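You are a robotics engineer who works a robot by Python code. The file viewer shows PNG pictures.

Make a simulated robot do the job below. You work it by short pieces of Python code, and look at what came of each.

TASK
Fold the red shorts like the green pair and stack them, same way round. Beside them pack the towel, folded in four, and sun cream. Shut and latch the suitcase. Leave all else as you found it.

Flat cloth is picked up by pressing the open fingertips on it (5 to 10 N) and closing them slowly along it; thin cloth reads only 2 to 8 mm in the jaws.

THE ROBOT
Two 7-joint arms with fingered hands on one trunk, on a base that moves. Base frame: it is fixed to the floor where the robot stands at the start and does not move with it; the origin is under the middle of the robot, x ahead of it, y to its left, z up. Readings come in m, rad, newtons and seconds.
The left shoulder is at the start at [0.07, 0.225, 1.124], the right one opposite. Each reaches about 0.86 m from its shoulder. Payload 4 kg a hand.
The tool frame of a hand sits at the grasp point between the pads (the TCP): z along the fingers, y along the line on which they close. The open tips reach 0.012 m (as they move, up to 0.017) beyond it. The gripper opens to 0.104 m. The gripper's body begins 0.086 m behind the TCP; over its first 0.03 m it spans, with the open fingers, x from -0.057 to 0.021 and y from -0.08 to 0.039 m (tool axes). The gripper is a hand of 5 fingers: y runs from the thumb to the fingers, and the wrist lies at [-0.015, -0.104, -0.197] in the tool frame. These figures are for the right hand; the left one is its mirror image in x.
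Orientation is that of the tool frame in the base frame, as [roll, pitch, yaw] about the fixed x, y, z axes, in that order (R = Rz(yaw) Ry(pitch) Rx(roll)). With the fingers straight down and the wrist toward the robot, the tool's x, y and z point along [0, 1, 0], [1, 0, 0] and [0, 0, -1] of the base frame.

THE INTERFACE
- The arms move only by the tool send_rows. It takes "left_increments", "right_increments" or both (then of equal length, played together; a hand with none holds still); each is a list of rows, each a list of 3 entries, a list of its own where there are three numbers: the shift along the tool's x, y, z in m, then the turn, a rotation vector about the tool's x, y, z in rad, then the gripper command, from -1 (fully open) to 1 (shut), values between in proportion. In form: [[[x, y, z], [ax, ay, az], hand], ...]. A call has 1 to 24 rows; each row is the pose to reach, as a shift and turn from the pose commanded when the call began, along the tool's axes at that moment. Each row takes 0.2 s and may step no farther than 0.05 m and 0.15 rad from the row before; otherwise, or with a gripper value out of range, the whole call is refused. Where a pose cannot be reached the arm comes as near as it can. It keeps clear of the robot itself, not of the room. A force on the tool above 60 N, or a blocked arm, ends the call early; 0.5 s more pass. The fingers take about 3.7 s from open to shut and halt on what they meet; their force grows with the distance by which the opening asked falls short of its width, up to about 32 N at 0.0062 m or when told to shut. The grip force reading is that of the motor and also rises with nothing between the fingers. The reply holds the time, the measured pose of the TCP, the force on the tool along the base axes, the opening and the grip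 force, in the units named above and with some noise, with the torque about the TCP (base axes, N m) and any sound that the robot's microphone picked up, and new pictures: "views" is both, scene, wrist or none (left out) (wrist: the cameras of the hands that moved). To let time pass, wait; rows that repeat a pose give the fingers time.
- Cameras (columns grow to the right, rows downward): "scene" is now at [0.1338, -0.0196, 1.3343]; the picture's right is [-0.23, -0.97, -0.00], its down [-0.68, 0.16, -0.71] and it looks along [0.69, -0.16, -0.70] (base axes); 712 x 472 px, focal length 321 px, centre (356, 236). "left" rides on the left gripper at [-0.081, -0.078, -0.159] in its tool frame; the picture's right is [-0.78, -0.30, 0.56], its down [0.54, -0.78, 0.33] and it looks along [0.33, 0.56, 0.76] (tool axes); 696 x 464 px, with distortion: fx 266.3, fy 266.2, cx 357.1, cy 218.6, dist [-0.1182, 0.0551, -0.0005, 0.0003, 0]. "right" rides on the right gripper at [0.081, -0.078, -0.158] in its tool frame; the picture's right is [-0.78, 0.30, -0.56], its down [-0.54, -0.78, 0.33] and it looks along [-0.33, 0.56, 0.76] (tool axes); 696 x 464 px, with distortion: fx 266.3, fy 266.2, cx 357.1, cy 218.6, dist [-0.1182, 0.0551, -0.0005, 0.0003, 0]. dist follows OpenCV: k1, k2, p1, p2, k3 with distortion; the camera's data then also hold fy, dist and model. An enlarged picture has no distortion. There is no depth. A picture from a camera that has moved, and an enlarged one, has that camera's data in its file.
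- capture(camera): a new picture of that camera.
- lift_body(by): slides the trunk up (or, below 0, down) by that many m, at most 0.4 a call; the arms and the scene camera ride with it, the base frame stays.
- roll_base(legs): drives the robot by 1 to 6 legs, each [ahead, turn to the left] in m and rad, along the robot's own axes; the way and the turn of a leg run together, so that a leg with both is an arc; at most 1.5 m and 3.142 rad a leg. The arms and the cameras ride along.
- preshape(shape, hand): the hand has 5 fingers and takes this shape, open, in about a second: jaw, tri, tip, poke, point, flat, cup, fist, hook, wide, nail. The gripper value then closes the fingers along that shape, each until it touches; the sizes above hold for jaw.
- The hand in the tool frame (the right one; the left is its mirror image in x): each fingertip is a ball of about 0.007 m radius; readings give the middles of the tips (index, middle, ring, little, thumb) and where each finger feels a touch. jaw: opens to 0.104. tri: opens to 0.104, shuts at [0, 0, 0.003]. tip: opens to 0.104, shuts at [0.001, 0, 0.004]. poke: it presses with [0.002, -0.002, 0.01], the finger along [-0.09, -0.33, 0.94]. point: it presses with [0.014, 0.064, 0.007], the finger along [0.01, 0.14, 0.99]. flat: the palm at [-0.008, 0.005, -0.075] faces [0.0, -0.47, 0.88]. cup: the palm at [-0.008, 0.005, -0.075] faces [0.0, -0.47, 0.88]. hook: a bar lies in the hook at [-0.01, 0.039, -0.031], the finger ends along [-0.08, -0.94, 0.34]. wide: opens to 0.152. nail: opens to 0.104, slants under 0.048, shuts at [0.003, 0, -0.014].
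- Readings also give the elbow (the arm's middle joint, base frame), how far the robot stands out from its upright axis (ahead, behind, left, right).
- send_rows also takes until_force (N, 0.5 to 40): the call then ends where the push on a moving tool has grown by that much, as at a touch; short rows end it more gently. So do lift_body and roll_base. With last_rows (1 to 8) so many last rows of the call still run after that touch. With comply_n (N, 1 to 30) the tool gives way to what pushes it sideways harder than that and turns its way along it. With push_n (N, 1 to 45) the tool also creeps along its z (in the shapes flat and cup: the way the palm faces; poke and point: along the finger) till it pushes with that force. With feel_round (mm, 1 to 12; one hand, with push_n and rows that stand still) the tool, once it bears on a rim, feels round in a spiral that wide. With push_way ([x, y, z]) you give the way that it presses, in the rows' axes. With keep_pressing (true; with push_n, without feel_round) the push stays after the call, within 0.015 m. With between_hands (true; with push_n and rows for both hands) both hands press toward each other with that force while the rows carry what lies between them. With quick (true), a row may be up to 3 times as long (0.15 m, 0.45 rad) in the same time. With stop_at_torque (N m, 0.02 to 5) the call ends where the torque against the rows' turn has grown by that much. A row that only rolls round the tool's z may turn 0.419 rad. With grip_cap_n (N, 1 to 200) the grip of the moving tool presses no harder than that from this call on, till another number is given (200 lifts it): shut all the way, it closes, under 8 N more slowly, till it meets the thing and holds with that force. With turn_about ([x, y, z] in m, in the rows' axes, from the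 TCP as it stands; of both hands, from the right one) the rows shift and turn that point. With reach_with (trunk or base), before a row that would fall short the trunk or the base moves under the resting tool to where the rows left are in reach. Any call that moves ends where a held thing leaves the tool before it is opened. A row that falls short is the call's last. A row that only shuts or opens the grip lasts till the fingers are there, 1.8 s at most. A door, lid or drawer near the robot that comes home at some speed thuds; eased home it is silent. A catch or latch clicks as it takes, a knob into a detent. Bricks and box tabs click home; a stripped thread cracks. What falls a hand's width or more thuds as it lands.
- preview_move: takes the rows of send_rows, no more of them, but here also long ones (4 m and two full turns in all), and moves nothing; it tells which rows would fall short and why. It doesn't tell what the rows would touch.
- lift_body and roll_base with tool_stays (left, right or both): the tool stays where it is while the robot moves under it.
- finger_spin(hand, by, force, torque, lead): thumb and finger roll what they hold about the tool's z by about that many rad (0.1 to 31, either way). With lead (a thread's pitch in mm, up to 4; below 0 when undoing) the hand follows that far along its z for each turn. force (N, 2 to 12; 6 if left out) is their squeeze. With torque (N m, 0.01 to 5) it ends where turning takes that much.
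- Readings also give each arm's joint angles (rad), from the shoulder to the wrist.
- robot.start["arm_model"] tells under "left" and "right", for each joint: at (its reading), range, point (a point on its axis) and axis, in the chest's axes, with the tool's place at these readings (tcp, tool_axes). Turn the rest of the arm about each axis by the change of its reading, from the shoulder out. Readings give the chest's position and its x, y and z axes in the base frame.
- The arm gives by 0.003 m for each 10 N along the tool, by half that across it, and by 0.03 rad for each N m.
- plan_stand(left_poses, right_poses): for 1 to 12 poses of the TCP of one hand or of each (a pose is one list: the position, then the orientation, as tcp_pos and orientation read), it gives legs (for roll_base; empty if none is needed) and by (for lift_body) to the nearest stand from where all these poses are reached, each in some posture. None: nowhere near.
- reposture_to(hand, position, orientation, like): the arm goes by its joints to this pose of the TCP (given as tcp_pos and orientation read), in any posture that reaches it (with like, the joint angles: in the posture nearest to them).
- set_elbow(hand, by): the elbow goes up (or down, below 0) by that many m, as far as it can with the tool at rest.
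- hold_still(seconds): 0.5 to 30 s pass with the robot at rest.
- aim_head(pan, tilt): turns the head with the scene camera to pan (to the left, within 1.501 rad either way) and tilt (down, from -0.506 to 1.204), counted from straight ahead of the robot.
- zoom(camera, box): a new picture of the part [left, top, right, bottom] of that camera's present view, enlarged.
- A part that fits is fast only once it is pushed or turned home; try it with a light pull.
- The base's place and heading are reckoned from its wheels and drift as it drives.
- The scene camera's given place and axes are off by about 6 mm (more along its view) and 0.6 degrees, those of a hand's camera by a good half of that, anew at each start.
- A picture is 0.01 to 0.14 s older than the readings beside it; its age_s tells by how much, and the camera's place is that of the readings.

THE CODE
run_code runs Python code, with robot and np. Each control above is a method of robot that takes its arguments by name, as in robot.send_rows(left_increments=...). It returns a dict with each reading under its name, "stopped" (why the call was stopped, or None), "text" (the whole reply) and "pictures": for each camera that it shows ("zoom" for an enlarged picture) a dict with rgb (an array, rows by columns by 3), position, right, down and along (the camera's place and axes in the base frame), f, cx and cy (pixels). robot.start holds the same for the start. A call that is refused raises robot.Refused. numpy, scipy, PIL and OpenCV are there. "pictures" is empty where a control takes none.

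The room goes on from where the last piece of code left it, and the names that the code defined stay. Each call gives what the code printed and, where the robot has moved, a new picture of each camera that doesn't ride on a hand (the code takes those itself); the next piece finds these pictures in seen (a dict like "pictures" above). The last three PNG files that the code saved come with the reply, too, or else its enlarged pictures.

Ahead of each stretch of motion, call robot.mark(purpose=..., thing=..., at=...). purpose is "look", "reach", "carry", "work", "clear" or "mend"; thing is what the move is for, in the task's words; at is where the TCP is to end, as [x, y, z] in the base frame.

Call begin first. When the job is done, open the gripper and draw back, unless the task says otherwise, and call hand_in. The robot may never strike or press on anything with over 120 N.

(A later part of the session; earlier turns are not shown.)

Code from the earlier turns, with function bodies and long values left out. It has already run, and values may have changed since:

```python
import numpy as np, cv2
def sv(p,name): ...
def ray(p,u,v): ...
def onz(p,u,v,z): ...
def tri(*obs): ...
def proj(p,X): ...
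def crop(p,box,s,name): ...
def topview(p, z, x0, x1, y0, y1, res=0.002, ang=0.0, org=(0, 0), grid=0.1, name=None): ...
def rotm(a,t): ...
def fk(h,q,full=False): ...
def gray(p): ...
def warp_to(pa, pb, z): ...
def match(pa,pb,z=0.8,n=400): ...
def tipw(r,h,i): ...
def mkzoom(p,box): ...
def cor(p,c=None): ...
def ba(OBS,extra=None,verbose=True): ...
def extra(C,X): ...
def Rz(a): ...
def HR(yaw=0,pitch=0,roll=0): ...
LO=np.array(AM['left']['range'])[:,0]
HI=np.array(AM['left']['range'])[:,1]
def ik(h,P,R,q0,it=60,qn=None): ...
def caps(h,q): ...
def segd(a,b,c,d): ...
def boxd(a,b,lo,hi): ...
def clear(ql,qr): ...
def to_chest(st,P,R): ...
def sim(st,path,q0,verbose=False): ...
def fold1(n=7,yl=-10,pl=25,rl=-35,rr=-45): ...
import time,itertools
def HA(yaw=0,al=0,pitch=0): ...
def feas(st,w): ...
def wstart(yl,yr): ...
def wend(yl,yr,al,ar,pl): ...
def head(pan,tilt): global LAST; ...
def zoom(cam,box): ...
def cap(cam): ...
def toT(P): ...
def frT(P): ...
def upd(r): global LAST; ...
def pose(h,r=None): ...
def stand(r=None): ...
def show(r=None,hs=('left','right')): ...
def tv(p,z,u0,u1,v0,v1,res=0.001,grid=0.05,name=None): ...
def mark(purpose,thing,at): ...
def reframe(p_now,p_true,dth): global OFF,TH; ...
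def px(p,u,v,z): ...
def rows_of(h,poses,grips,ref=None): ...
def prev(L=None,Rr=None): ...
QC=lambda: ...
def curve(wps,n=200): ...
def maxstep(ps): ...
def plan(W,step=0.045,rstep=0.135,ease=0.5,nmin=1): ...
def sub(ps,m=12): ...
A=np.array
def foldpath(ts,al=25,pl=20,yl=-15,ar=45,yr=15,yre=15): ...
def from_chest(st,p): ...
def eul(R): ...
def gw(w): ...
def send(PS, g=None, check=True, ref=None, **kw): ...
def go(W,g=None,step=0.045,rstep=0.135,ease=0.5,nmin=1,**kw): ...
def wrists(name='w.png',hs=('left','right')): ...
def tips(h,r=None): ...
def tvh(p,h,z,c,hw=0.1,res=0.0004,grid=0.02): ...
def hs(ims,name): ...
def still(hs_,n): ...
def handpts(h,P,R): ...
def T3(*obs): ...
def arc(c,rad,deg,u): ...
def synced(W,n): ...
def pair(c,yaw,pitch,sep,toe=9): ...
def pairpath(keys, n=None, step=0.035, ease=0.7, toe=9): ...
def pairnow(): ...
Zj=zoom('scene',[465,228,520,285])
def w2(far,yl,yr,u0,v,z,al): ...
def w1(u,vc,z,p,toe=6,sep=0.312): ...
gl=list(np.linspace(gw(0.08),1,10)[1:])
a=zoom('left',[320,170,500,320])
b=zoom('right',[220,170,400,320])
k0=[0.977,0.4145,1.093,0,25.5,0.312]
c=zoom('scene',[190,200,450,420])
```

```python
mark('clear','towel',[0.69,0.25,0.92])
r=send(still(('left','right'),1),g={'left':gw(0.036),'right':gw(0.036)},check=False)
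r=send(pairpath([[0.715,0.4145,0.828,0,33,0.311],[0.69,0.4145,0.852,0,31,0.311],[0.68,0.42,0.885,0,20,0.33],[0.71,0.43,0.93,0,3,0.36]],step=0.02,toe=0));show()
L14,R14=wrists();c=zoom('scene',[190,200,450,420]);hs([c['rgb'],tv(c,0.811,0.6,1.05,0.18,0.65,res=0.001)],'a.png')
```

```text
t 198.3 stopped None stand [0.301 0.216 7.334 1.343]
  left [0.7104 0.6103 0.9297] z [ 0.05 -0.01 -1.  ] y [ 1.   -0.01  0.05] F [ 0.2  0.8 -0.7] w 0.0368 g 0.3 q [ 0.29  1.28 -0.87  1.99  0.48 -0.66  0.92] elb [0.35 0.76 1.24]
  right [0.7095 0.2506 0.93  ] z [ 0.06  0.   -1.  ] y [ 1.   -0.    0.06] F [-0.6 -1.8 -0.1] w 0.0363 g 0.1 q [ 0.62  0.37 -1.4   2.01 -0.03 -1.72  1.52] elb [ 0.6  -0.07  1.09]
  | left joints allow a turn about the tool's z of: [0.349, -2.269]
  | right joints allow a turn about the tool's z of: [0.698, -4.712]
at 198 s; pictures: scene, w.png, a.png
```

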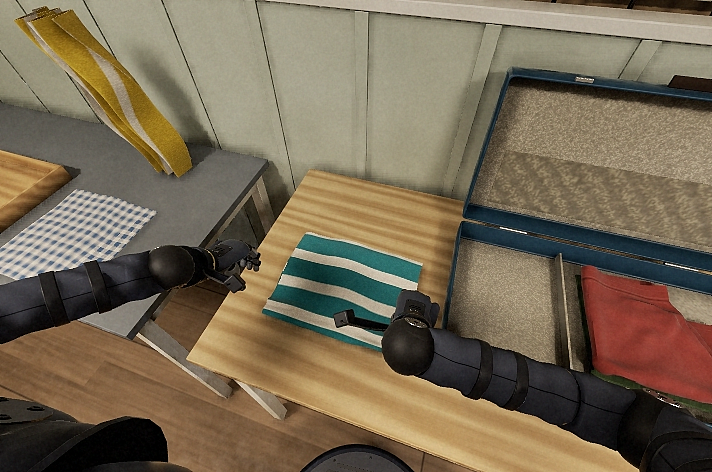

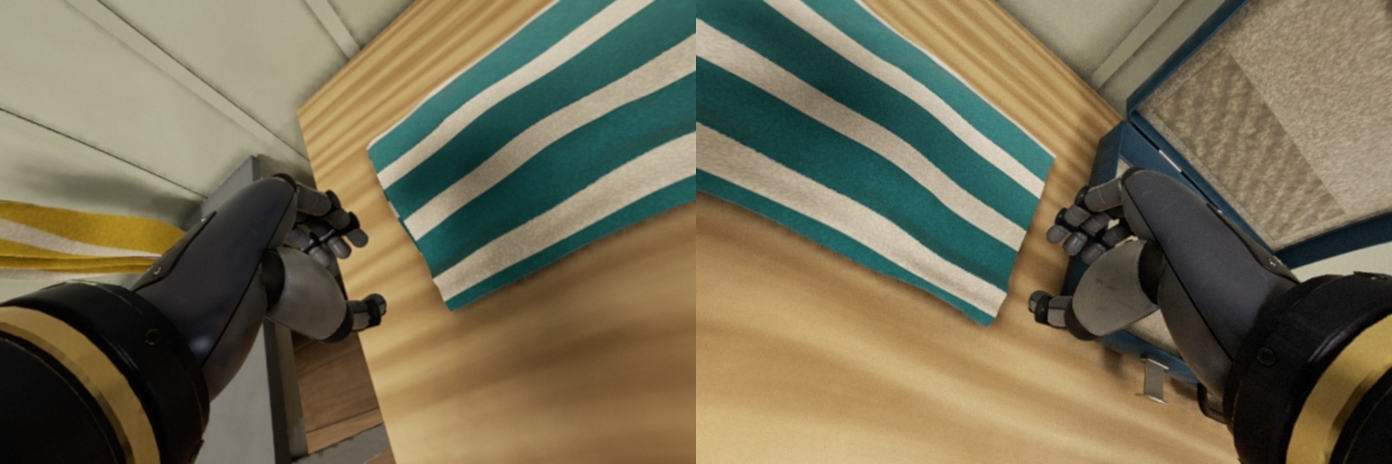

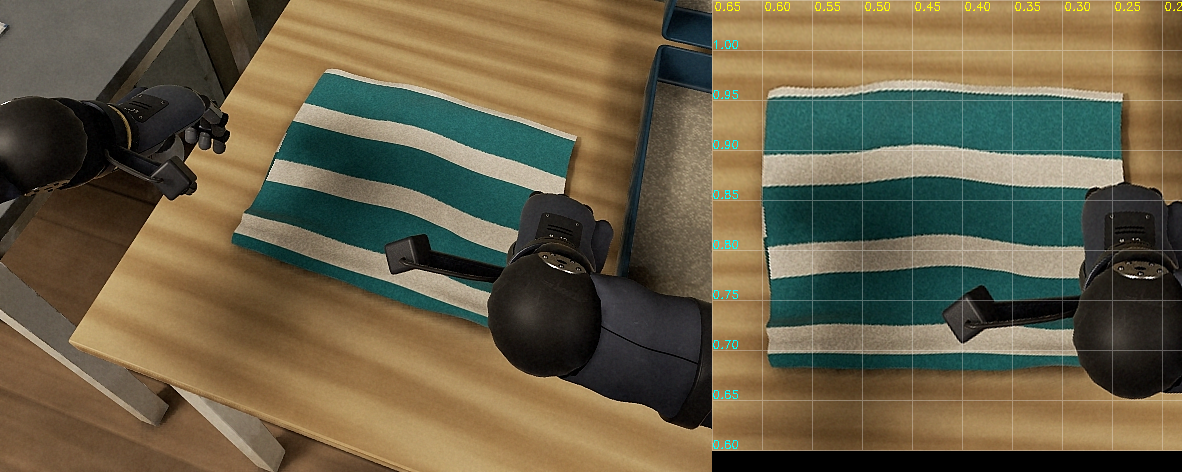

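```python
print(px(L14,369,148,0.811),px(L14,449,311,0.815),px(R14,1056-696,157,0.811),px(R14,984-696,326,0.815))
s1=stand()
aL=[(A([0.82,0.55,0.95]),HA(-45,0,1)),(A([0.93,0.418,0.95]),HA(-90,0,1.3))];aR=[(A([0.72,0.33,0.945]),HA(45,0,1)),(A([0.716,0.418,0.95]),HA(90,0,1.3))]
prev(aL,aR)
q=QC()
for l,r_ in zip(aL,aR): _,q=sim(s1,[{'left':l,'right':r_}],q,True)
print('lowered')
s2=(s1[0],s1[1],s1[2],s1[3]-0.115)
_,q=sim(s2,[w2('left',-90,90,0.711,0.418,z,0) for z in(0.815,0.9,1.0)],q,True)
for hd,v in ((-30,0.32),(-38,0.32)):
    print(hd);_,q2=sim(s2,[w2('left',-90,90,0.72,v,1.03,5)],q,True)
    _,q2=sim((s2[0],s2[1],hd,s2[3]),[w2('left',-90,90,0.72,v,1.03,5),w2('left',-90,90,0.755,0.16,1.03,15),w2('left',-90,90,0.755,0.13,0.95,20),w2('left',-90,90,0.755,0.005,0.83,20)],q2,True)
```

```text
[0.9524 0.5912 0.811 ] [0.6821 0.5915 0.815 ] [0.9538 0.2397 0.811 ] [0.6771 0.243  0.815 ]
every row is in reach
left fingertips at the last pose, as now bent (base frame): [[0.741, 0.668, 0.946], [0.757, 0.673, 0.946], [0.773, 0.678, 0.95], [0.787, 0.682, 0.962], [0.73, 0.718, 0.946]]
right fingertips at the last pose, as now bent (base frame): [[0.523, 0.644, 0.945], [0.539, 0.651, 0.945], [0.555, 0.655, 0.949], [0.568, 0.662, 0.961], [0.545, 0.598, 0.945]]
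0 [0.    0.495 0.614 0.182 0.156] [ 0.85  0.96 -1.13  1.51  1.55 -0.78 -0.6 ] [ 0.88  0.37 -1.49  1.9   0.39 -1.17  0.93]
0 [0.    0.64  0.231 0.098 0.186] [ 1.2   0.12 -1.15  0.27  1.8  -1.37 -1.73] [ 1.17  0.16 -1.7   1.51  1.21 -0.7  -0.04]
lowered
0 [0.024 0.639 0.247 0.095 0.182] [ 1.17  0.12 -1.16  0.28  1.78 -1.33 -1.73] [ 1.14  0.14 -1.71  1.48  1.18 -0.7  -0.05]
1 [0.    0.625 0.535 0.102 0.182] [ 1.25  0.25 -1.17  0.57  1.79 -1.41 -1.51] [ 1.27  0.18 -1.62  1.62  1.25 -0.84  0.03]
2 [0.    0.612 0.498 0.094 0.182] [ 1.38  0.32 -1.16  0.73  1.82 -1.51 -1.33] [ 1.43  0.18 -1.51  1.7   1.39 -0.98  0.08]
-30
0 [0.    0.618 0.512 0.102 0.176] [ 1.48  0.11 -1.23  0.67  1.77 -1.47 -1.17] [ 1.42  0.53 -1.43  1.96  1.49 -0.95 -0.03]
0 [0.    0.53  0.097 0.102 0.128] [ 1.22  1.31 -1.11  1.55  1.9  -1.31 -0.86] [ 1.41 -0.3  -1.45  1.32  1.75 -1.05 -0.57]
1 [0.    0.545 0.47  0.102 0.22 ] [ 1.4   0.78 -1.2   1.23  1.6  -1.45 -0.63] [ 1.3   0.07 -1.3   1.36  1.96 -1.17 -0.95]
2 [0.    0.565 0.532 0.102 0.207] [ 1.33  0.65 -1.29  1.11  1.51 -1.36 -0.63] [ 1.12  0.13 -1.3   1.28  1.98 -1.15 -1.19]
3 [0.004 0.641 0.02  0.1   0.196] [ 1.28 -0.03 -1.28  0.05  1.53 -1.14 -1.05] [ 1.    0.18 -1.27  0.89  2.05 -1.33 -1.67]
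-38
0 [0.    0.618 0.512 0.102 0.176] [ 1.48  0.11 -1.23  0.67  1.77 -1.47 -1.17] [ 1.42  0.53 -1.43  1.96  1.49 -0.95 -0.03]
0 [0.055 0.553 0.02  0.118 0.138] [ 1.14  1.57 -1.11  1.64  2.   -1.23 -0.91] [ 1.5  -0.38 -1.54  1.19  1.94 -1.01 -0.71]
1 [0.    0.553 0.282 0.102 0.212] [ 1.3   1.02 -1.09  1.39  1.59 -1.46 -0.58] [ 1.37 -0.12 -1.41  1.19  2.09 -1.17 -1.08]
2 [0.    0.568 0.334 0.102 0.199] [ 1.23  0.89 -1.18  1.29  1.49 -1.37 -0.57] [ 1.2  -0.07 -1.41  1.09  2.1  -1.17 -1.31]
3 [0.    0.625 0.32  0.102 0.183] [ 1.17  0.42 -1.25  0.69  1.42 -1.16 -0.71] [ 1.08 -0.08 -1.38  0.57  2.13 -1.4  -1.81]
at 198 s; pictures: scene
```

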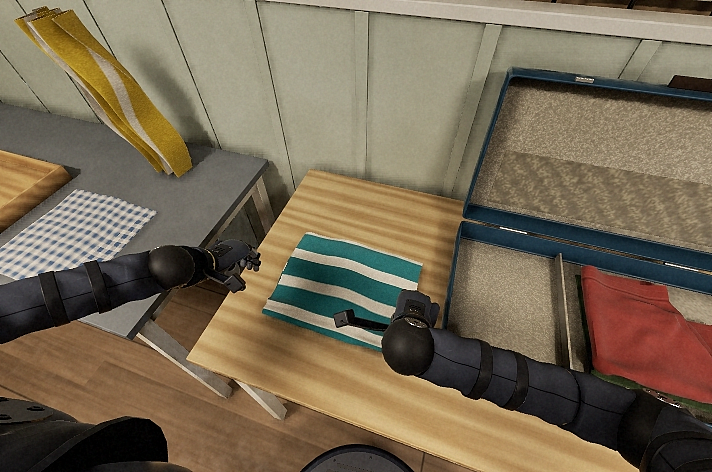

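```python
mark('reach','towel',[0.716,0.418,0.835])
r=upd(robot.roll_base(legs=[[0,np.radians(-7-stand()[2])]]));show()
aL=[(A([0.875,0.46,0.965]),HA(-52,0,1)),(A([0.93,0.418,0.978]),HA(-90,0,1.3))];aR=[(A([0.72,0.29,0.965]),HA(40,0,1)),(A([0.716,0.418,0.978]),HA(90,0,1.3))]
r=go({'left':aL,'right':aR},g={'left':gw(0.08),'right':gw(0.08)})
if r:
    r=upd(robot.lift_body(by=-0.135));show()
    L14,R14=wrists();hs([tv(L14,0.812,0.62,1.02,0.2,0.65),tv(R14,0.812,0.62,1.02,0.2,0.65)],'a.png');print(tips('left'),tips('right'))
```

```text
t 199.7 stopped None stand [ 0.305  0.213 -6.875  1.343]
  left [0.7936 0.4984 0.9297] z [ 0.05 -0.02 -1.  ] y [ 0.97 -0.25  0.05] F [ 0.5  0.6 -1. ] w 0.0368 g 0.1 q [ 0.29  1.28 -0.87  2.    0.48 -0.66  0.92] elb [0.48 0.74 1.24]
  right [0.7056 0.1503 0.9298] z [ 0.06 -0.01 -1.  ] y [ 0.97 -0.24  0.06] F [-0.3 -2.5  0.3] w 0.0363 g 0.1 q [ 0.62  0.37 -1.4   2.01 -0.03 -1.72  1.52] elb [ 0.52 -0.14  1.09]
t 205.9 stopped None stand [ 0.305  0.213 -6.875  1.208]
  left [0.9297 0.4179 0.8445] z [ 0.   -0.02 -1.  ] y [ 0.   -1.    0.02] F [ 0.   1.4 -0.4] w 0.0798 g 0.0 q [ 1.    0.71 -1.02  1.01  1.79 -1.3  -1.38] elb [0.65 0.61 1.08]
  right [0.7161 0.4174 0.8442] z [-0.    0.02 -1.  ] y [-0.    1.    0.02] F [-0.4 -1.7 -0.4] w 0.08 g 0.2 q [ 1.11 -0.13 -1.56  1.31  1.31 -0.88 -0.31] elb [0.64 0.01 1.06]
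[[0.9244 0.3708 0.8415]
 [0.9418 0.3709 0.8414]
 [0.9579 0.3714 0.8453]
 [0.973  0.3715 0.8603]
 [0.9302 0.4662 0.8402]] [[0.7098 0.4643 0.8414]
 [0.7273 0.4639 0.8412]
 [0.7439 0.4658 0.8438]
 [0.7576 0.4654 0.8585]
 [0.7158 0.3696 0.84  ]]
at 206 s; pictures: scene, w.png, a.png
```

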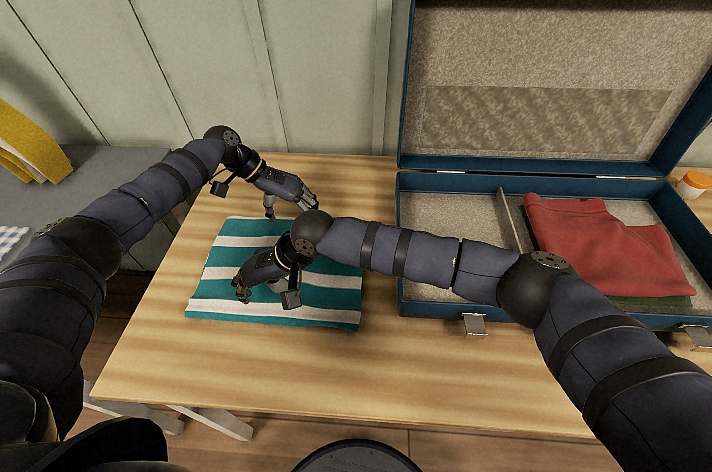

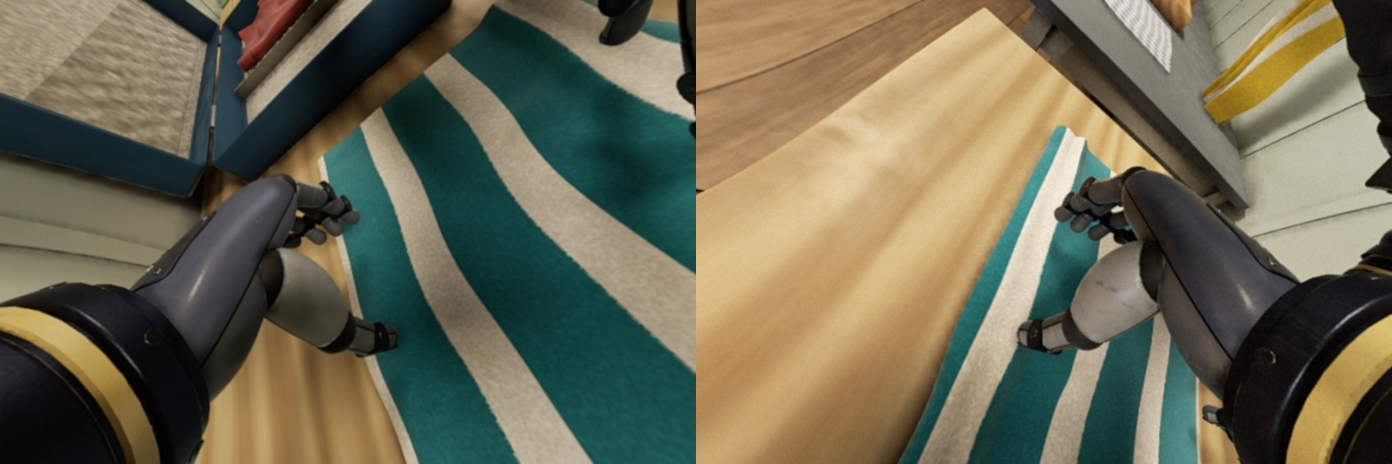

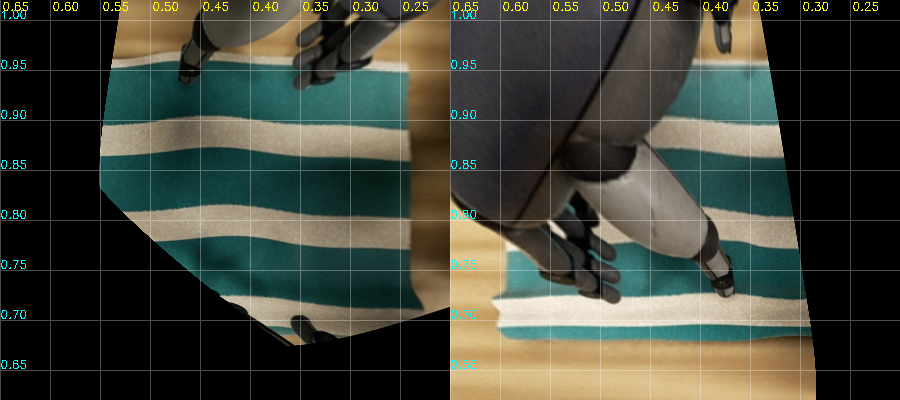

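```python
r=go({'left':[(A([0.928,0.418,0.824]),HA(-90,0,1.3))],'right':[(A([0.715,0.418,0.824]),HA(90,0,1.3))]},step=0.012)
mark('work','towel',[0.715,0.418,0.816])
r=send(still(('left','right'),6),push_n=8,check=False);show()
gl=list(np.linspace(gw(0.08),1,10)[1:])
r=send(still(('left','right'),9),g={'left':gl,'right':gl},push_n=8,check=False,grip_cap_n=18);show()
L14,R14=wrists();c=zoom('scene',[170,170,400,340]);sv(c,'a.png')
```

```text
t 208.3 stopped None stand [ 0.305  0.213 -6.875  1.208]
  left [0.9281 0.4173 0.8168] z [-0.   -0.02 -1.  ] y [ 0.   -1.    0.02] F [0.6 2.1 8.1] w 0.0787 g 0.1 q [ 0.97  0.67 -1.01  0.94  1.78 -1.28 -1.44] elb [0.65 0.6  1.06]
  right [0.7144 0.4189 0.8164] z [ 0.01  0.02 -1.  ] y [-0.    1.    0.02] F [ 0.3 -0.2  7.4] w 0.0777 g 0.1 q [ 1.06 -0.14 -1.59  1.25  1.28 -0.83 -0.35] elb [0.63 0.02 1.05]
  | left joints allow a turn about the tool's z of: [0.524, -4.014]
  | right joints allow a turn about the tool's z of: [1.222, -0.524]
t 212.0 stopped None stand [ 0.305  0.213 -6.875  1.208]
  left [0.9274 0.4154 0.8158] z [-0.   -0.03 -1.  ] y [ 0.   -1.    0.03] F [0.  0.9 9.5] w 0.0186 g 17.8 q [ 0.97  0.67 -1.    0.93  1.79 -1.28 -1.44] elb [0.65 0.59 1.06]
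  right [0.7139 0.4206 0.8155] z [ 0.01  0.03 -1.  ] y [-0.    1.    0.03] F [0.9 0.4 8.1] w 0.0196 g 17.5 q [ 1.06 -0.14 -1.58  1.25  1.28 -0.83 -0.36] elb [0.63 0.02 1.05]
  | left joints allow a turn about the tool's z of: [0.524, -4.014]
  | right joints allow a turn about the tool's z of: [1.222, -0.524]
at 212 s; pictures: scene, w.png, a.png
```

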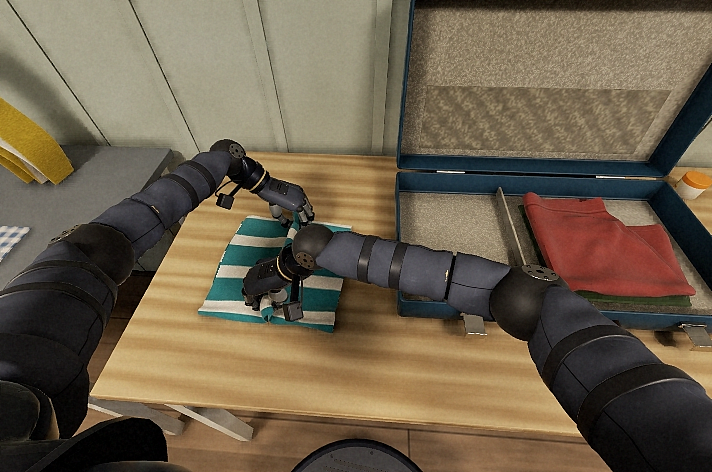

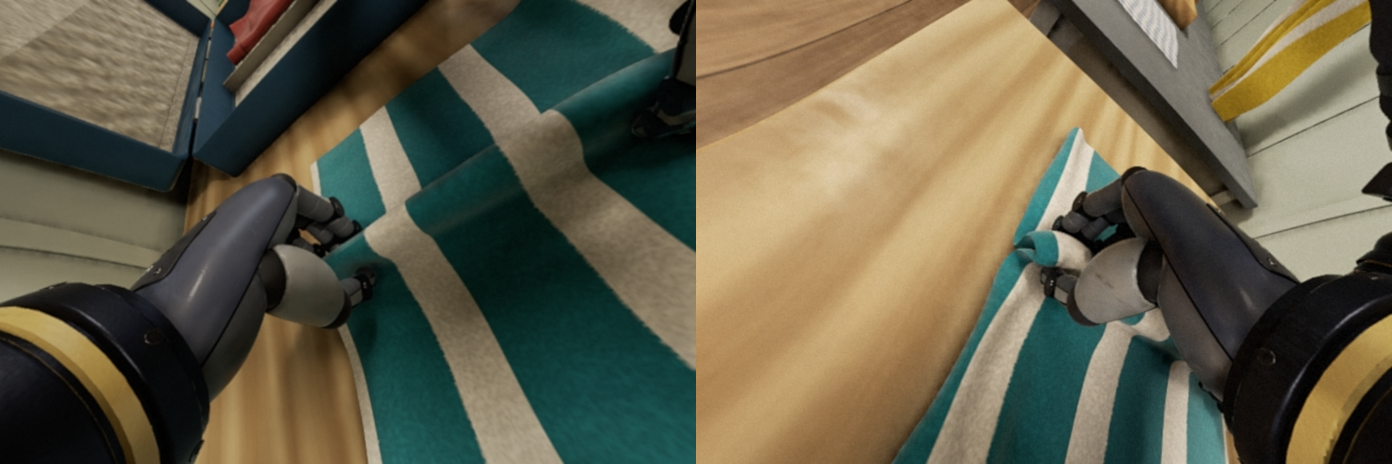

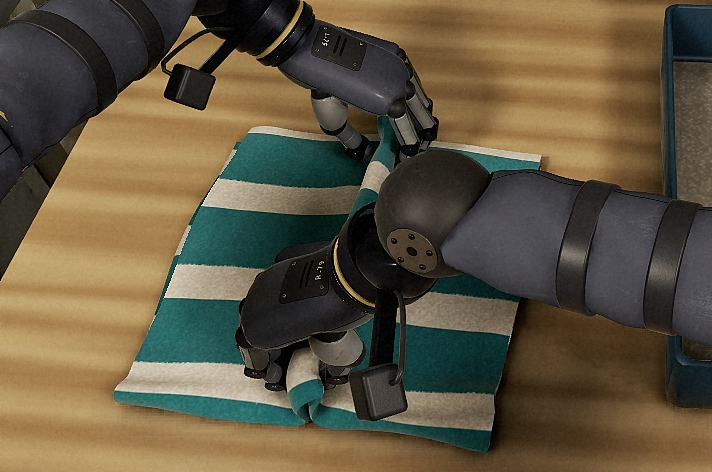

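```python
S19=cap('scene');print('rim FL',px(S19,398,302,0.872),'BL',px(S19,397,172,0.872),'div',px(S19,499,188,0.833),px(S19,520,250,0.833))
mark('carry','towel',[0.755,0.19,1.04])
def tw(u,v,z,al,sep=0.2135): return (A([u+sep,v,z]),HA(-90,al)),(A([u,v,z]),HA(90,al))
K=[tw(0.716,0.415,0.90,0),tw(0.725,0.385,1.0,3),tw(0.745,0.29,1.04,8),tw(0.755,0.20,1.04,12)]
TT=[0,0.9,2.0,3.0,3.9]
r=send(synced({'left':[k[0] for k in K],'right':[k[1] for k in K]},17));show()
if r and not r['stopped']:
    r=upd(robot.roll_base(legs=[[0,np.radians(-35-stand()[2])]],tool_stays='both'));show()
    S19=head(0.45,0.9);L19,R19=wrists()
```

```text
rim FL [0.7155 0.1662 0.872 ] BL [1.0904 0.1681 0.872 ] div [ 1.0912 -0.1048  0.833 ] [ 0.8865 -0.1112  0.833 ]
t 216.1 stopped None stand [ 0.305  0.213 -6.875  1.208]
  left [0.9685 0.1997 1.0322] z [ 0.    0.22 -0.98] y [-0.   -0.98 -0.22] F [-1.   0.  -0.9] w 0.014 g 17.6 q [ 1.49  0.15 -1.14  0.74  1.54 -1.52 -0.91] elb [0.73 0.42 1.19]
  right [0.7566 0.1992 1.0356] z [-0.01  0.2  -0.98] y [0.   0.98 0.2 ] F [ 0.3 -2.2 -0.1] w 0.0131 g 18.0 q [ 1.29  0.53 -1.21  1.78  1.79 -1.08 -0.54] elb [ 0.61 -0.2   1.13]
  | left joints allow a turn about the tool's z of: [0.175, -2.793]
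  | right joints allow a turn about the tool's z of: [3.142, -2.618]
t 221.5 stopped None stand [  0.301   0.217 -35.122   1.209]
  left [0.9682 0.1947 1.0317] z [-0.    0.21 -0.98] y [-0.01 -0.98 -0.21] F [-0.5 -0.  -0.5] w 0.014 g 18.1 q [ 1.28  1.05 -1.02  1.44  1.64 -1.5  -0.62] elb [0.79 0.48 1.17]
  right [0.7567 0.1961 1.0357] z [-0.    0.2  -0.98] y [0.01 0.98 0.2 ] F [-0.4 -1.5 -1.2] w 0.0131 g 17.9 q [ 1.35 -0.16 -1.29  1.24  1.9  -1.22 -0.88] elb [ 0.53 -0.13  1.14]
at 223 s; pictures: scene, w.png
```

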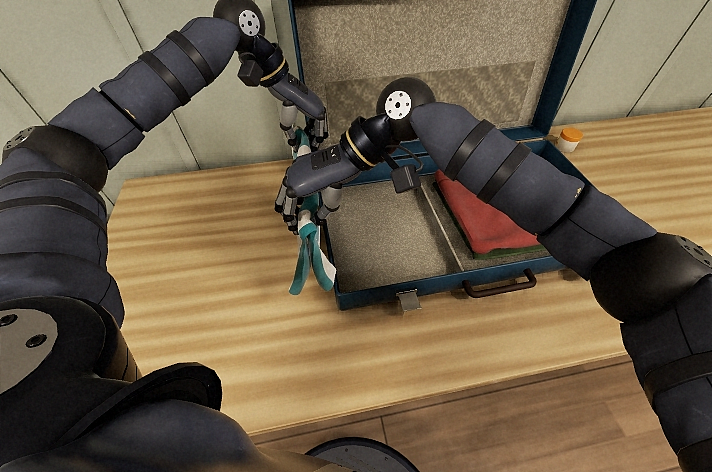

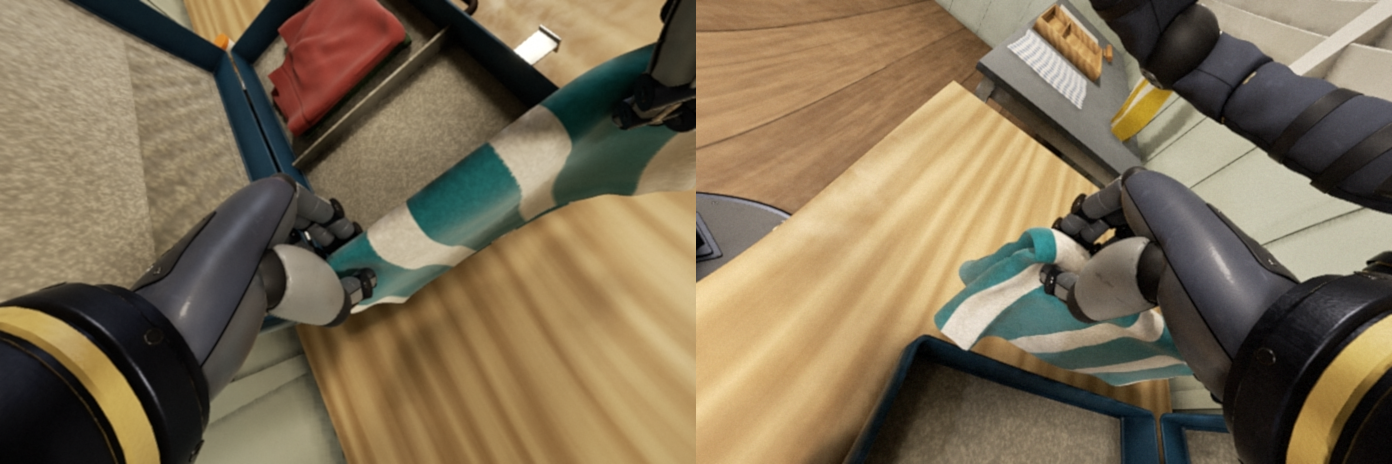

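```python
print('rim FL',px(S19,335,294,0.872),T3((S19,335,294),(R19,916-696,337)),'BL',px(R19,1154-696,412,0.872),'div',px(S19,457,266,0.833),px(L19,446,32,0.833),px(L19,296,163,0.833))
print('ends',T3((S19,328,291),(R19,968-696,349)),T3((S19,292,294),(R19,960-696,276)))
mark('carry','towel',[0.77,0.018,0.832])
K=[tw(0.764,0.212,0.995,22),tw(0.77,0.185,0.965,28),tw(0.77,0.10,0.938,28),tw(0.77,0.05,0.89,24),tw(0.77,0.022,0.836,20)]
TT=[0,0.7,1.3,2.4,3.4,4.4]
PS=synced({'left':[k[0] for k in K],'right':[k[1] for k in K]},20)
r=send(PS);show()
L19,R19=wrists();c=zoom('scene',[290,140,520,320]);sv(c,'a.png')
```

```text
rim FL [0.7235 0.1681 0.872 ] (array([0.7195, 0.1635, 0.8728]), array([0.0055, 0.0055])) BL [1.0933 0.176  0.872 ] div [ 0.7664 -0.1024  0.833 ] [ 0.7448 -0.1054  0.833 ] [ 1.0892 -0.1002  0.833 ]
ends (array([0.7988, 0.1873, 0.769 ]), array([0.0088, 0.0088])) (array([0.735 , 0.2458, 0.8694]), array([0.0051, 0.0051]))
t 228.0 stopped None stand [  0.301   0.217 -35.065   1.209]
  left [0.9837 0.0223 0.8369] z [-0.    0.34 -0.94] y [ 0.   -0.94 -0.34] F [-1.6 -0.4  1.6] w 0.0099 g 18.1 q [ 1.18  0.39 -1.15  0.72  1.33 -1.24 -0.72] elb [0.79 0.28 1.1 ]
  right [0.7697 0.0221 0.8368] z [-0.    0.34 -0.94] y [-0.    0.94  0.34] F [ 1.7 -1.3  0. ] w 0.0122 g 17.8 q [ 1.12 -0.01 -1.41  0.71  2.18 -1.35 -1.71] elb [ 0.49 -0.16  1.07]
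  | left joints allow a turn about the tool's z of: [0.175, -2.094]
  | right joints allow a turn about the tool's z of: [1.047, -0.349]
at 228 s; pictures: scene, w.png, a.png
```

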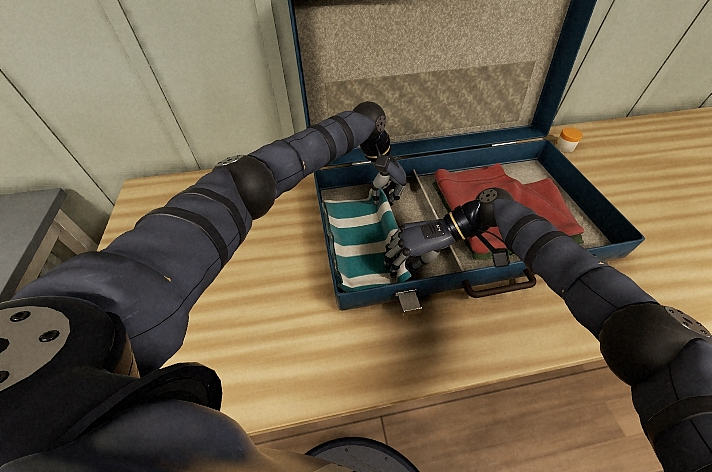

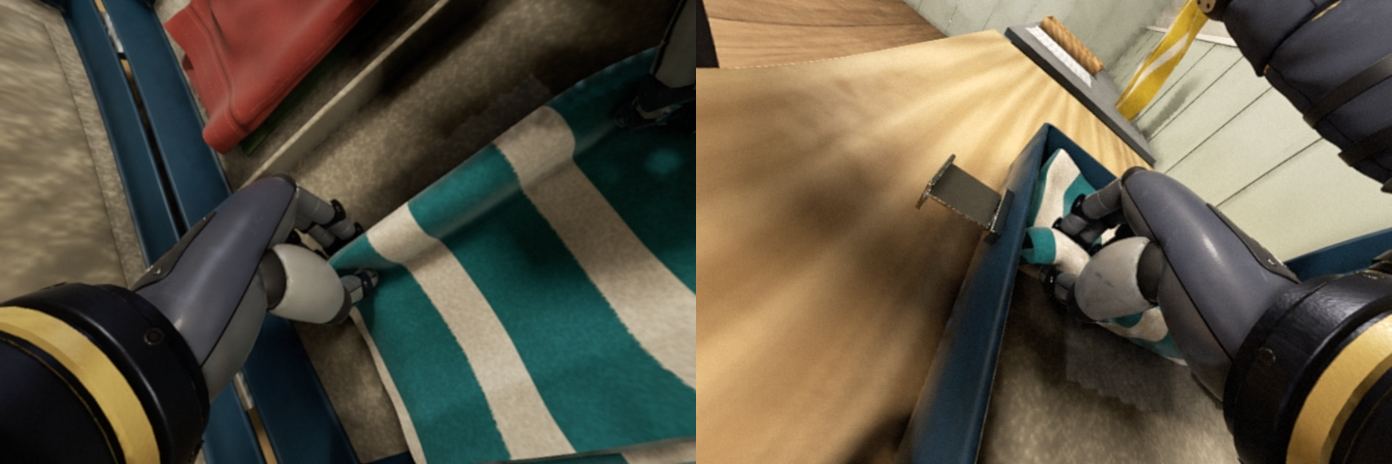

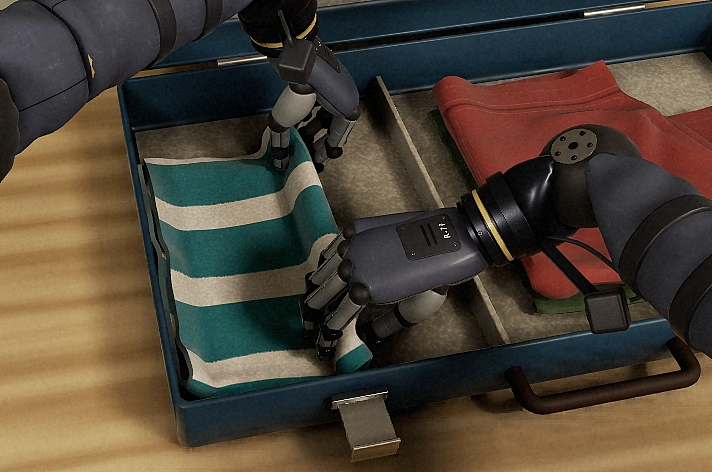

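```python
k=tw(0.77,0.0,0.831,19)
r=go({'left':[k[0]],'right':[k[1]]},step=0.008);show()
L19,R19=wrists();c=zoom('scene',[290,140,520,320]);sv(c,'a.png')
# jar size
cj=cor(Zj);Pj=onz(cj,367,197,0.856);dj=(Pj-cj['position'])@cj['along'];print('jar dia',np.linalg.norm(onz(cj,282,183,0.856)-onz(cj,452,214,0.856)),Pj)
```

```text
t 229.3 stopped None stand [  0.301   0.217 -35.065   1.209]
  left [0.9835 0.0016 0.8309] z [ 0.    0.33 -0.94] y [ 0.   -0.94 -0.33] F [-1.5  2.1  0.7] w 0.0087 g 17.5 q [ 1.19  0.31 -1.14  0.6   1.33 -1.21 -0.77] elb [0.78 0.25 1.1 ]
  right [0.77   0.0011 0.8307] z [ 0.    0.33 -0.94] y [0.01 0.94 0.33] F [-1.8  1.9  0.7] w 0.0117 g 17.9 q [ 1.12 -0.   -1.4   0.66  2.16 -1.37 -1.74] elb [ 0.48 -0.16  1.07]
  | left joints allow a turn about the tool's z of: [0.175, -2.094]
  | right joints allow a turn about the tool's z of: [1.047, -0.175]
jar dia 0.05753455477662404 [ 1.2512 -0.238   0.856 ]
at 229 s; pictures: scene, w.png, a.png
```

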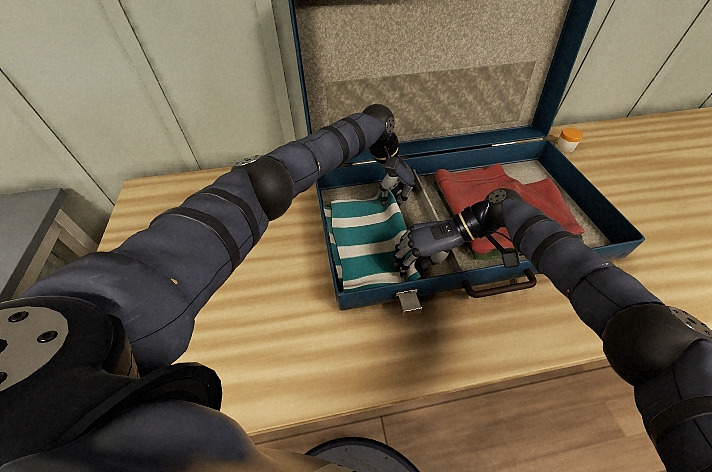

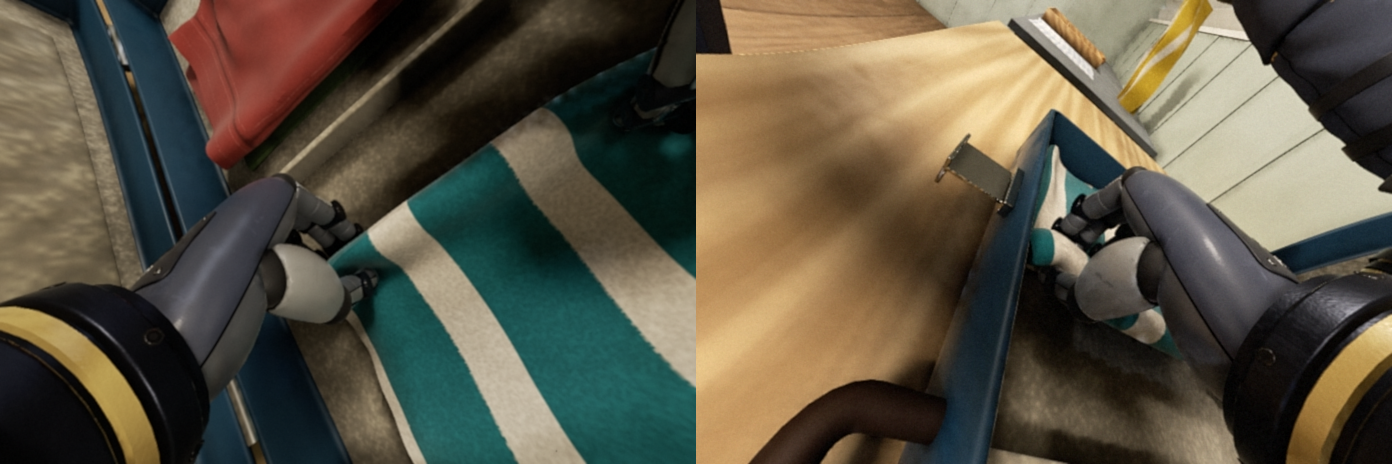

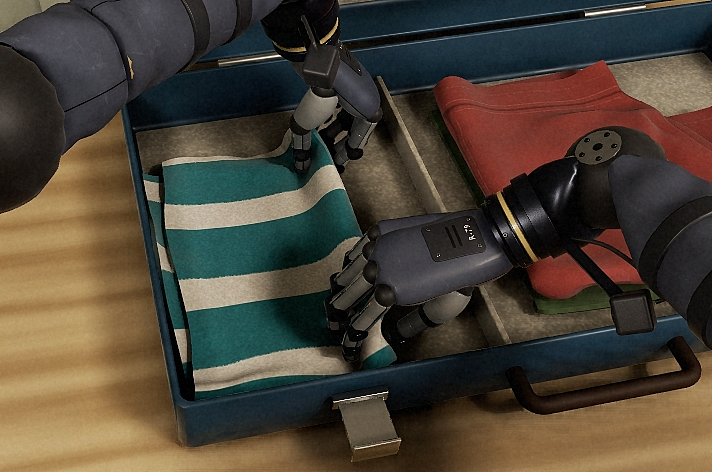

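```python
k=tw(0.77,-0.004,0.831,19)
r=go({'left':[k[0]],'right':[k[1]]},step=0.008)
mark('clear','towel',[0.72,-0.12,1.02])
r=send(still(('left','right'),1),g={'left':gw(0.042),'right':gw(0.042)},check=False);show()
K=[tw(0.77,-0.014,0.86,19),tw(0.768,-0.03,0.90,16)]
r=go({'left':[K[0][0],(A([0.97,-0.025,0.90]),HA(-88,16)),(A([0.86,0.12,1.0]),HA(-45,0,8))],'right':[K[0][1],K[1][1],(A([0.74,-0.14,1.0]),HA(25,0,12))]},step=0.03);show()
L19,R19=wrists();c=zoom('scene',[290,140,520,320]);hs([c['rgb'],tv(c,0.82,0.68,1.12,-0.25,0.22,res=0.001)],'a.png')
```

```text
t 231.5 stopped None stand [  0.301   0.217 -35.122   1.209]
  left [ 0.9833 -0.0055  0.8307] z [-0.    0.32 -0.95] y [-0.01 -0.95 -0.32] F [-1.   0.2  0.1] w 0.043 g 0.0 q [ 1.21  0.28 -1.13  0.54  1.34 -1.21 -0.81] elb [0.78 0.24 1.1 ]
  right [ 0.7697 -0.0052  0.8305] z [-0.    0.32 -0.95] y [-0.    0.95  0.32] F [-1.1 -0.1  0.2] w 0.0423 g 0.1 q [ 1.13 -0.   -1.4   0.65  2.16 -1.39 -1.76] elb [ 0.49 -0.16  1.07]
  | left joints allow a turn about the tool's z of: [0.0, -1.92]
  | right joints allow a turn about the tool's z of: [1.047, -0.175]
t 234.6 stopped None stand [  0.301   0.217 -35.065   1.208]
  left [0.8589 0.1202 1.    ] z [ 0.1  -0.1  -0.99] y [ 0.7  -0.7   0.14] F [ 0.   0.1 -0.7] w 0.0423 g 0.1 q [ 1.    1.18 -1.02  2.23  0.82 -1.17  0.89] elb [0.76 0.53 1.14]
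  right [ 0.7401 -0.1399  0.9997] z [ 0.19  0.09 -0.98] y [0.89 0.41 0.21] F [-0.4 -0.5  0.1] w 0.0423 g 0.0 q [ 1.55  0.71 -1.66  1.75  1.55 -0.62 -0.02] elb [ 0.33 -0.32  1.2 ]
  | left joints allow a turn about the tool's z of: [3.84, -1.92]
  | right joints allow a turn about the tool's z of: [0.0, -2.793]
at 235 s; pictures: scene, w.png, a.png
```

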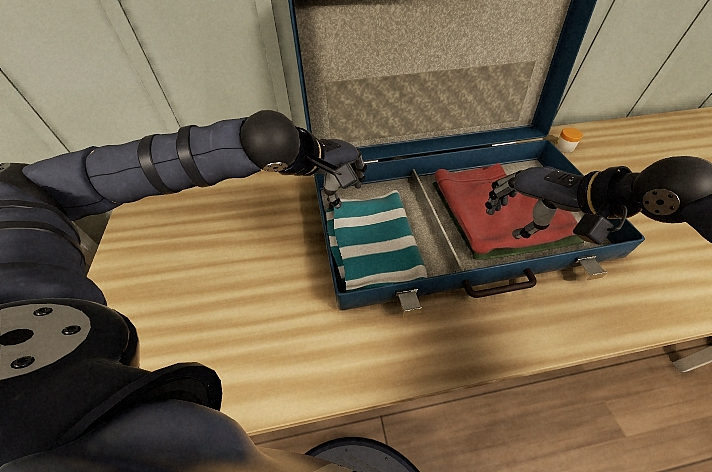

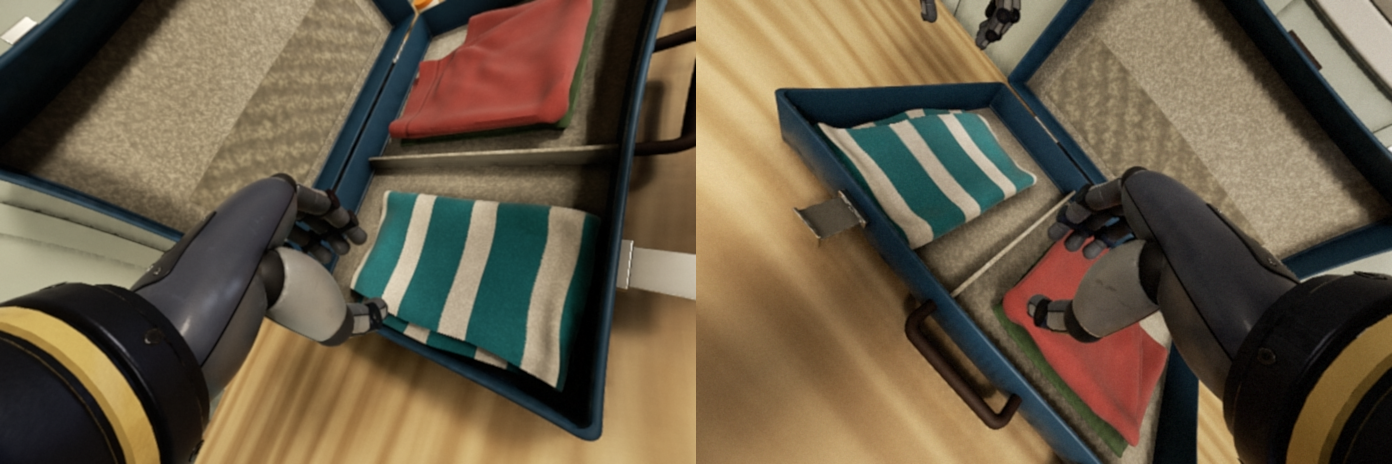

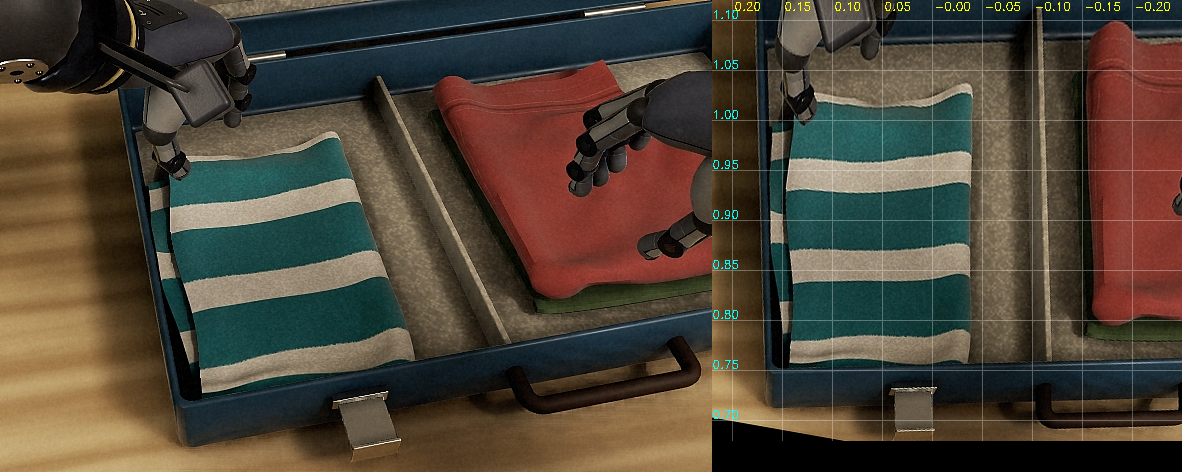

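```python
HG=A([1.098,0.874])
def lidpt(ang,rad,off,v):
    a=np.radians(ang);er=A([-np.cos(a),np.sin(a)]);en=A([np.sin(a),np.cos(a)]);p=HG+rad*er+off*en;return A([p[0],v,p[1]])
print(lidpt(101,0.378,0,0),lidpt(101,0.392,0.035,0),lidpt(0,0.392,0.035,0))
def simL(st,ws,q0,verbose=False):
    q=q0.copy();out=[]
    for P,R in ws:
        q,e=ik('left',*to_chest(st,P,R),q,it=40);pts=fk('left',q,True)[2]
        c=min(boxd(a[0],a[1],A([-.1,-.16,-.55]),A([.13,.16,.08]))-a[2] for a in caps('left',q)[1:])
        out.append([e,np.linalg.norm(pts[5]-pts[1]),min((q-LO).min(),(HI-q).min()),c])
        if verbose: print(np.round(out[-1],3),np.round(q,2),from_chest(st,pts[3]))
    o=A(out);return np.r_[o[:,:2].max(0),o[:,2:].min(0)]
jarw=[(A([1.13,-0.60,0.93]),HA(-35)),(A([1.13,-0.60,0.848]),HA(-35)),(A([1.0,-0.4,0.96]),HA(-20)),(A([1.02,-0.066,0.95]),HA(-5)),(A([1.02,-0.066,0.85]),HA(-5))]
lidw=[(lidpt(a,0.392,0.035,-0.172),HA(0,0,10+(101-a)/101*55)) for a in np.linspace(101,0,11)]
for st in itertools.product([0.32,0.35],[-0.36,-0.44,-0.52],[-45,-35,-25]):
    print(st,np.round(simL((*st,1.17),jarw,A([1.2,0.7,-1.2,1.2,0.8,-1.2,0.8])),3),np.round(simL((*st,1.36),lidw,A([1.5,0.7,-1.2,1.2,0.8,-1.2,0.8])),3))
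```

```text
[1.1701 0.     1.2451] [1.2072 0.     1.2521] [0.706 0.    0.909]
(0.32, -0.36, -45) [0.    0.606 0.431 0.27 ] [0.123 0.554 0.02  0.03 ]
(0.32, -0.36, -35) [1.338 0.641 0.02  0.171] [0.12  0.571 0.02  0.014]
(0.32, -0.36, -25) [1.251 0.641 0.02  0.167] [ 0.098  0.596  0.02  -0.005]
(0.32, -0.44, -45) [0.    0.574 0.398 0.293] [0.098 0.573 0.02  0.086]
(0.32, -0.44, -35) [0.    0.607 0.611 0.261] [0.058 0.585 0.02  0.08 ]
(0.32, -0.44, -25) [0.002 0.641 0.091 0.225] [0.05  0.605 0.02  0.066]
(0.32, -0.52, -45) [0.    0.552 0.414 0.304] [0.277 0.602 0.02  0.143]
(0.32, -0.52, -35) [0.    0.581 0.6   0.282] [0.367 0.608 0.02  0.162]
(0.32, -0.52, -25) [0.    0.616 0.656 0.25 ] [0.342 0.624 0.02  0.151]
(0.35, -0.36, -45) [0.    0.581 0.349 0.276] [0.164 0.524 0.02  0.008]
(0.35, -0.36, -35) [0.    0.616 0.571 0.245] [ 0.175  0.541  0.02  -0.003]
(0.35, -0.36, -25) [0.019 0.641 0.137 0.22 ] [ 0.135  0.566  0.02  -0.02 ]
(0.35, -0.44, -45) [0.    0.547 0.313 0.287] [0.155 0.544 0.02  0.065]
(0.35, -0.44, -35) [0.    0.58  0.494 0.268] [0.077 0.556 0.02  0.063]
(0.35, -0.44, -25) [0.    0.617 0.624 0.237] [0.083 0.576 0.02  0.053]
(0.35, -0.52, -45) [0.    0.529 0.322 0.288] [0.353 0.575 0.02  0.122]
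(0.35, -0.52, -35) [0.    0.553 0.483 0.289] [0.392 0.581 0.02  0.14 ]
(0.35, -0.52, -25) [0.    0.588 0.588 0.258] [0.012 0.596 0.02  0.125]
at 235 s; pictures: none, as the robot has not moved
```

```python
st=stand();d=A([0.315,-0.43])-st[:2];a=np.degrees(np.arctan2(d[1],d[0]))
mark('reach','sun cream',[1.13,-0.60,0.90])
r=upd(robot.roll_base(legs=[[0,np.radians(a-st[2])],[float(np.hypot(*d)),0],[0,np.radians(-41-a)]]));show()
S20=head(0.7,0.7);L20,R20=wrists()
hs([tv(S20,0.872,0.55,1.25,-0.8,0.3,res=0.0012,grid=0.1)],'a.png')
```

```text
t 242.9 stopped None stand [  0.313  -0.444 -43.144   1.21 ]
  left [ 0.851  -0.6158  1.    ] z [ 0.09 -0.11 -0.99] y [ 0.6  -0.79  0.14] F [ 0.2  0.6 -0.8] w 0.0423 g 0.0 q [ 0.99  1.18 -1.02  2.23  0.82 -1.17  0.89] elb [ 0.81 -0.19  1.14]
  right [ 0.6979 -0.8578  0.9995] z [ 0.2   0.06 -0.98] y [0.93 0.29 0.21] F [ 0.1 -0.8  0.8] w 0.0423 g 0.0 q [ 1.55  0.71 -1.66  1.75  1.55 -0.61 -0.02] elb [ 0.26 -0.98  1.2 ]
at 244 s; pictures: scene, w.png, a.png
```

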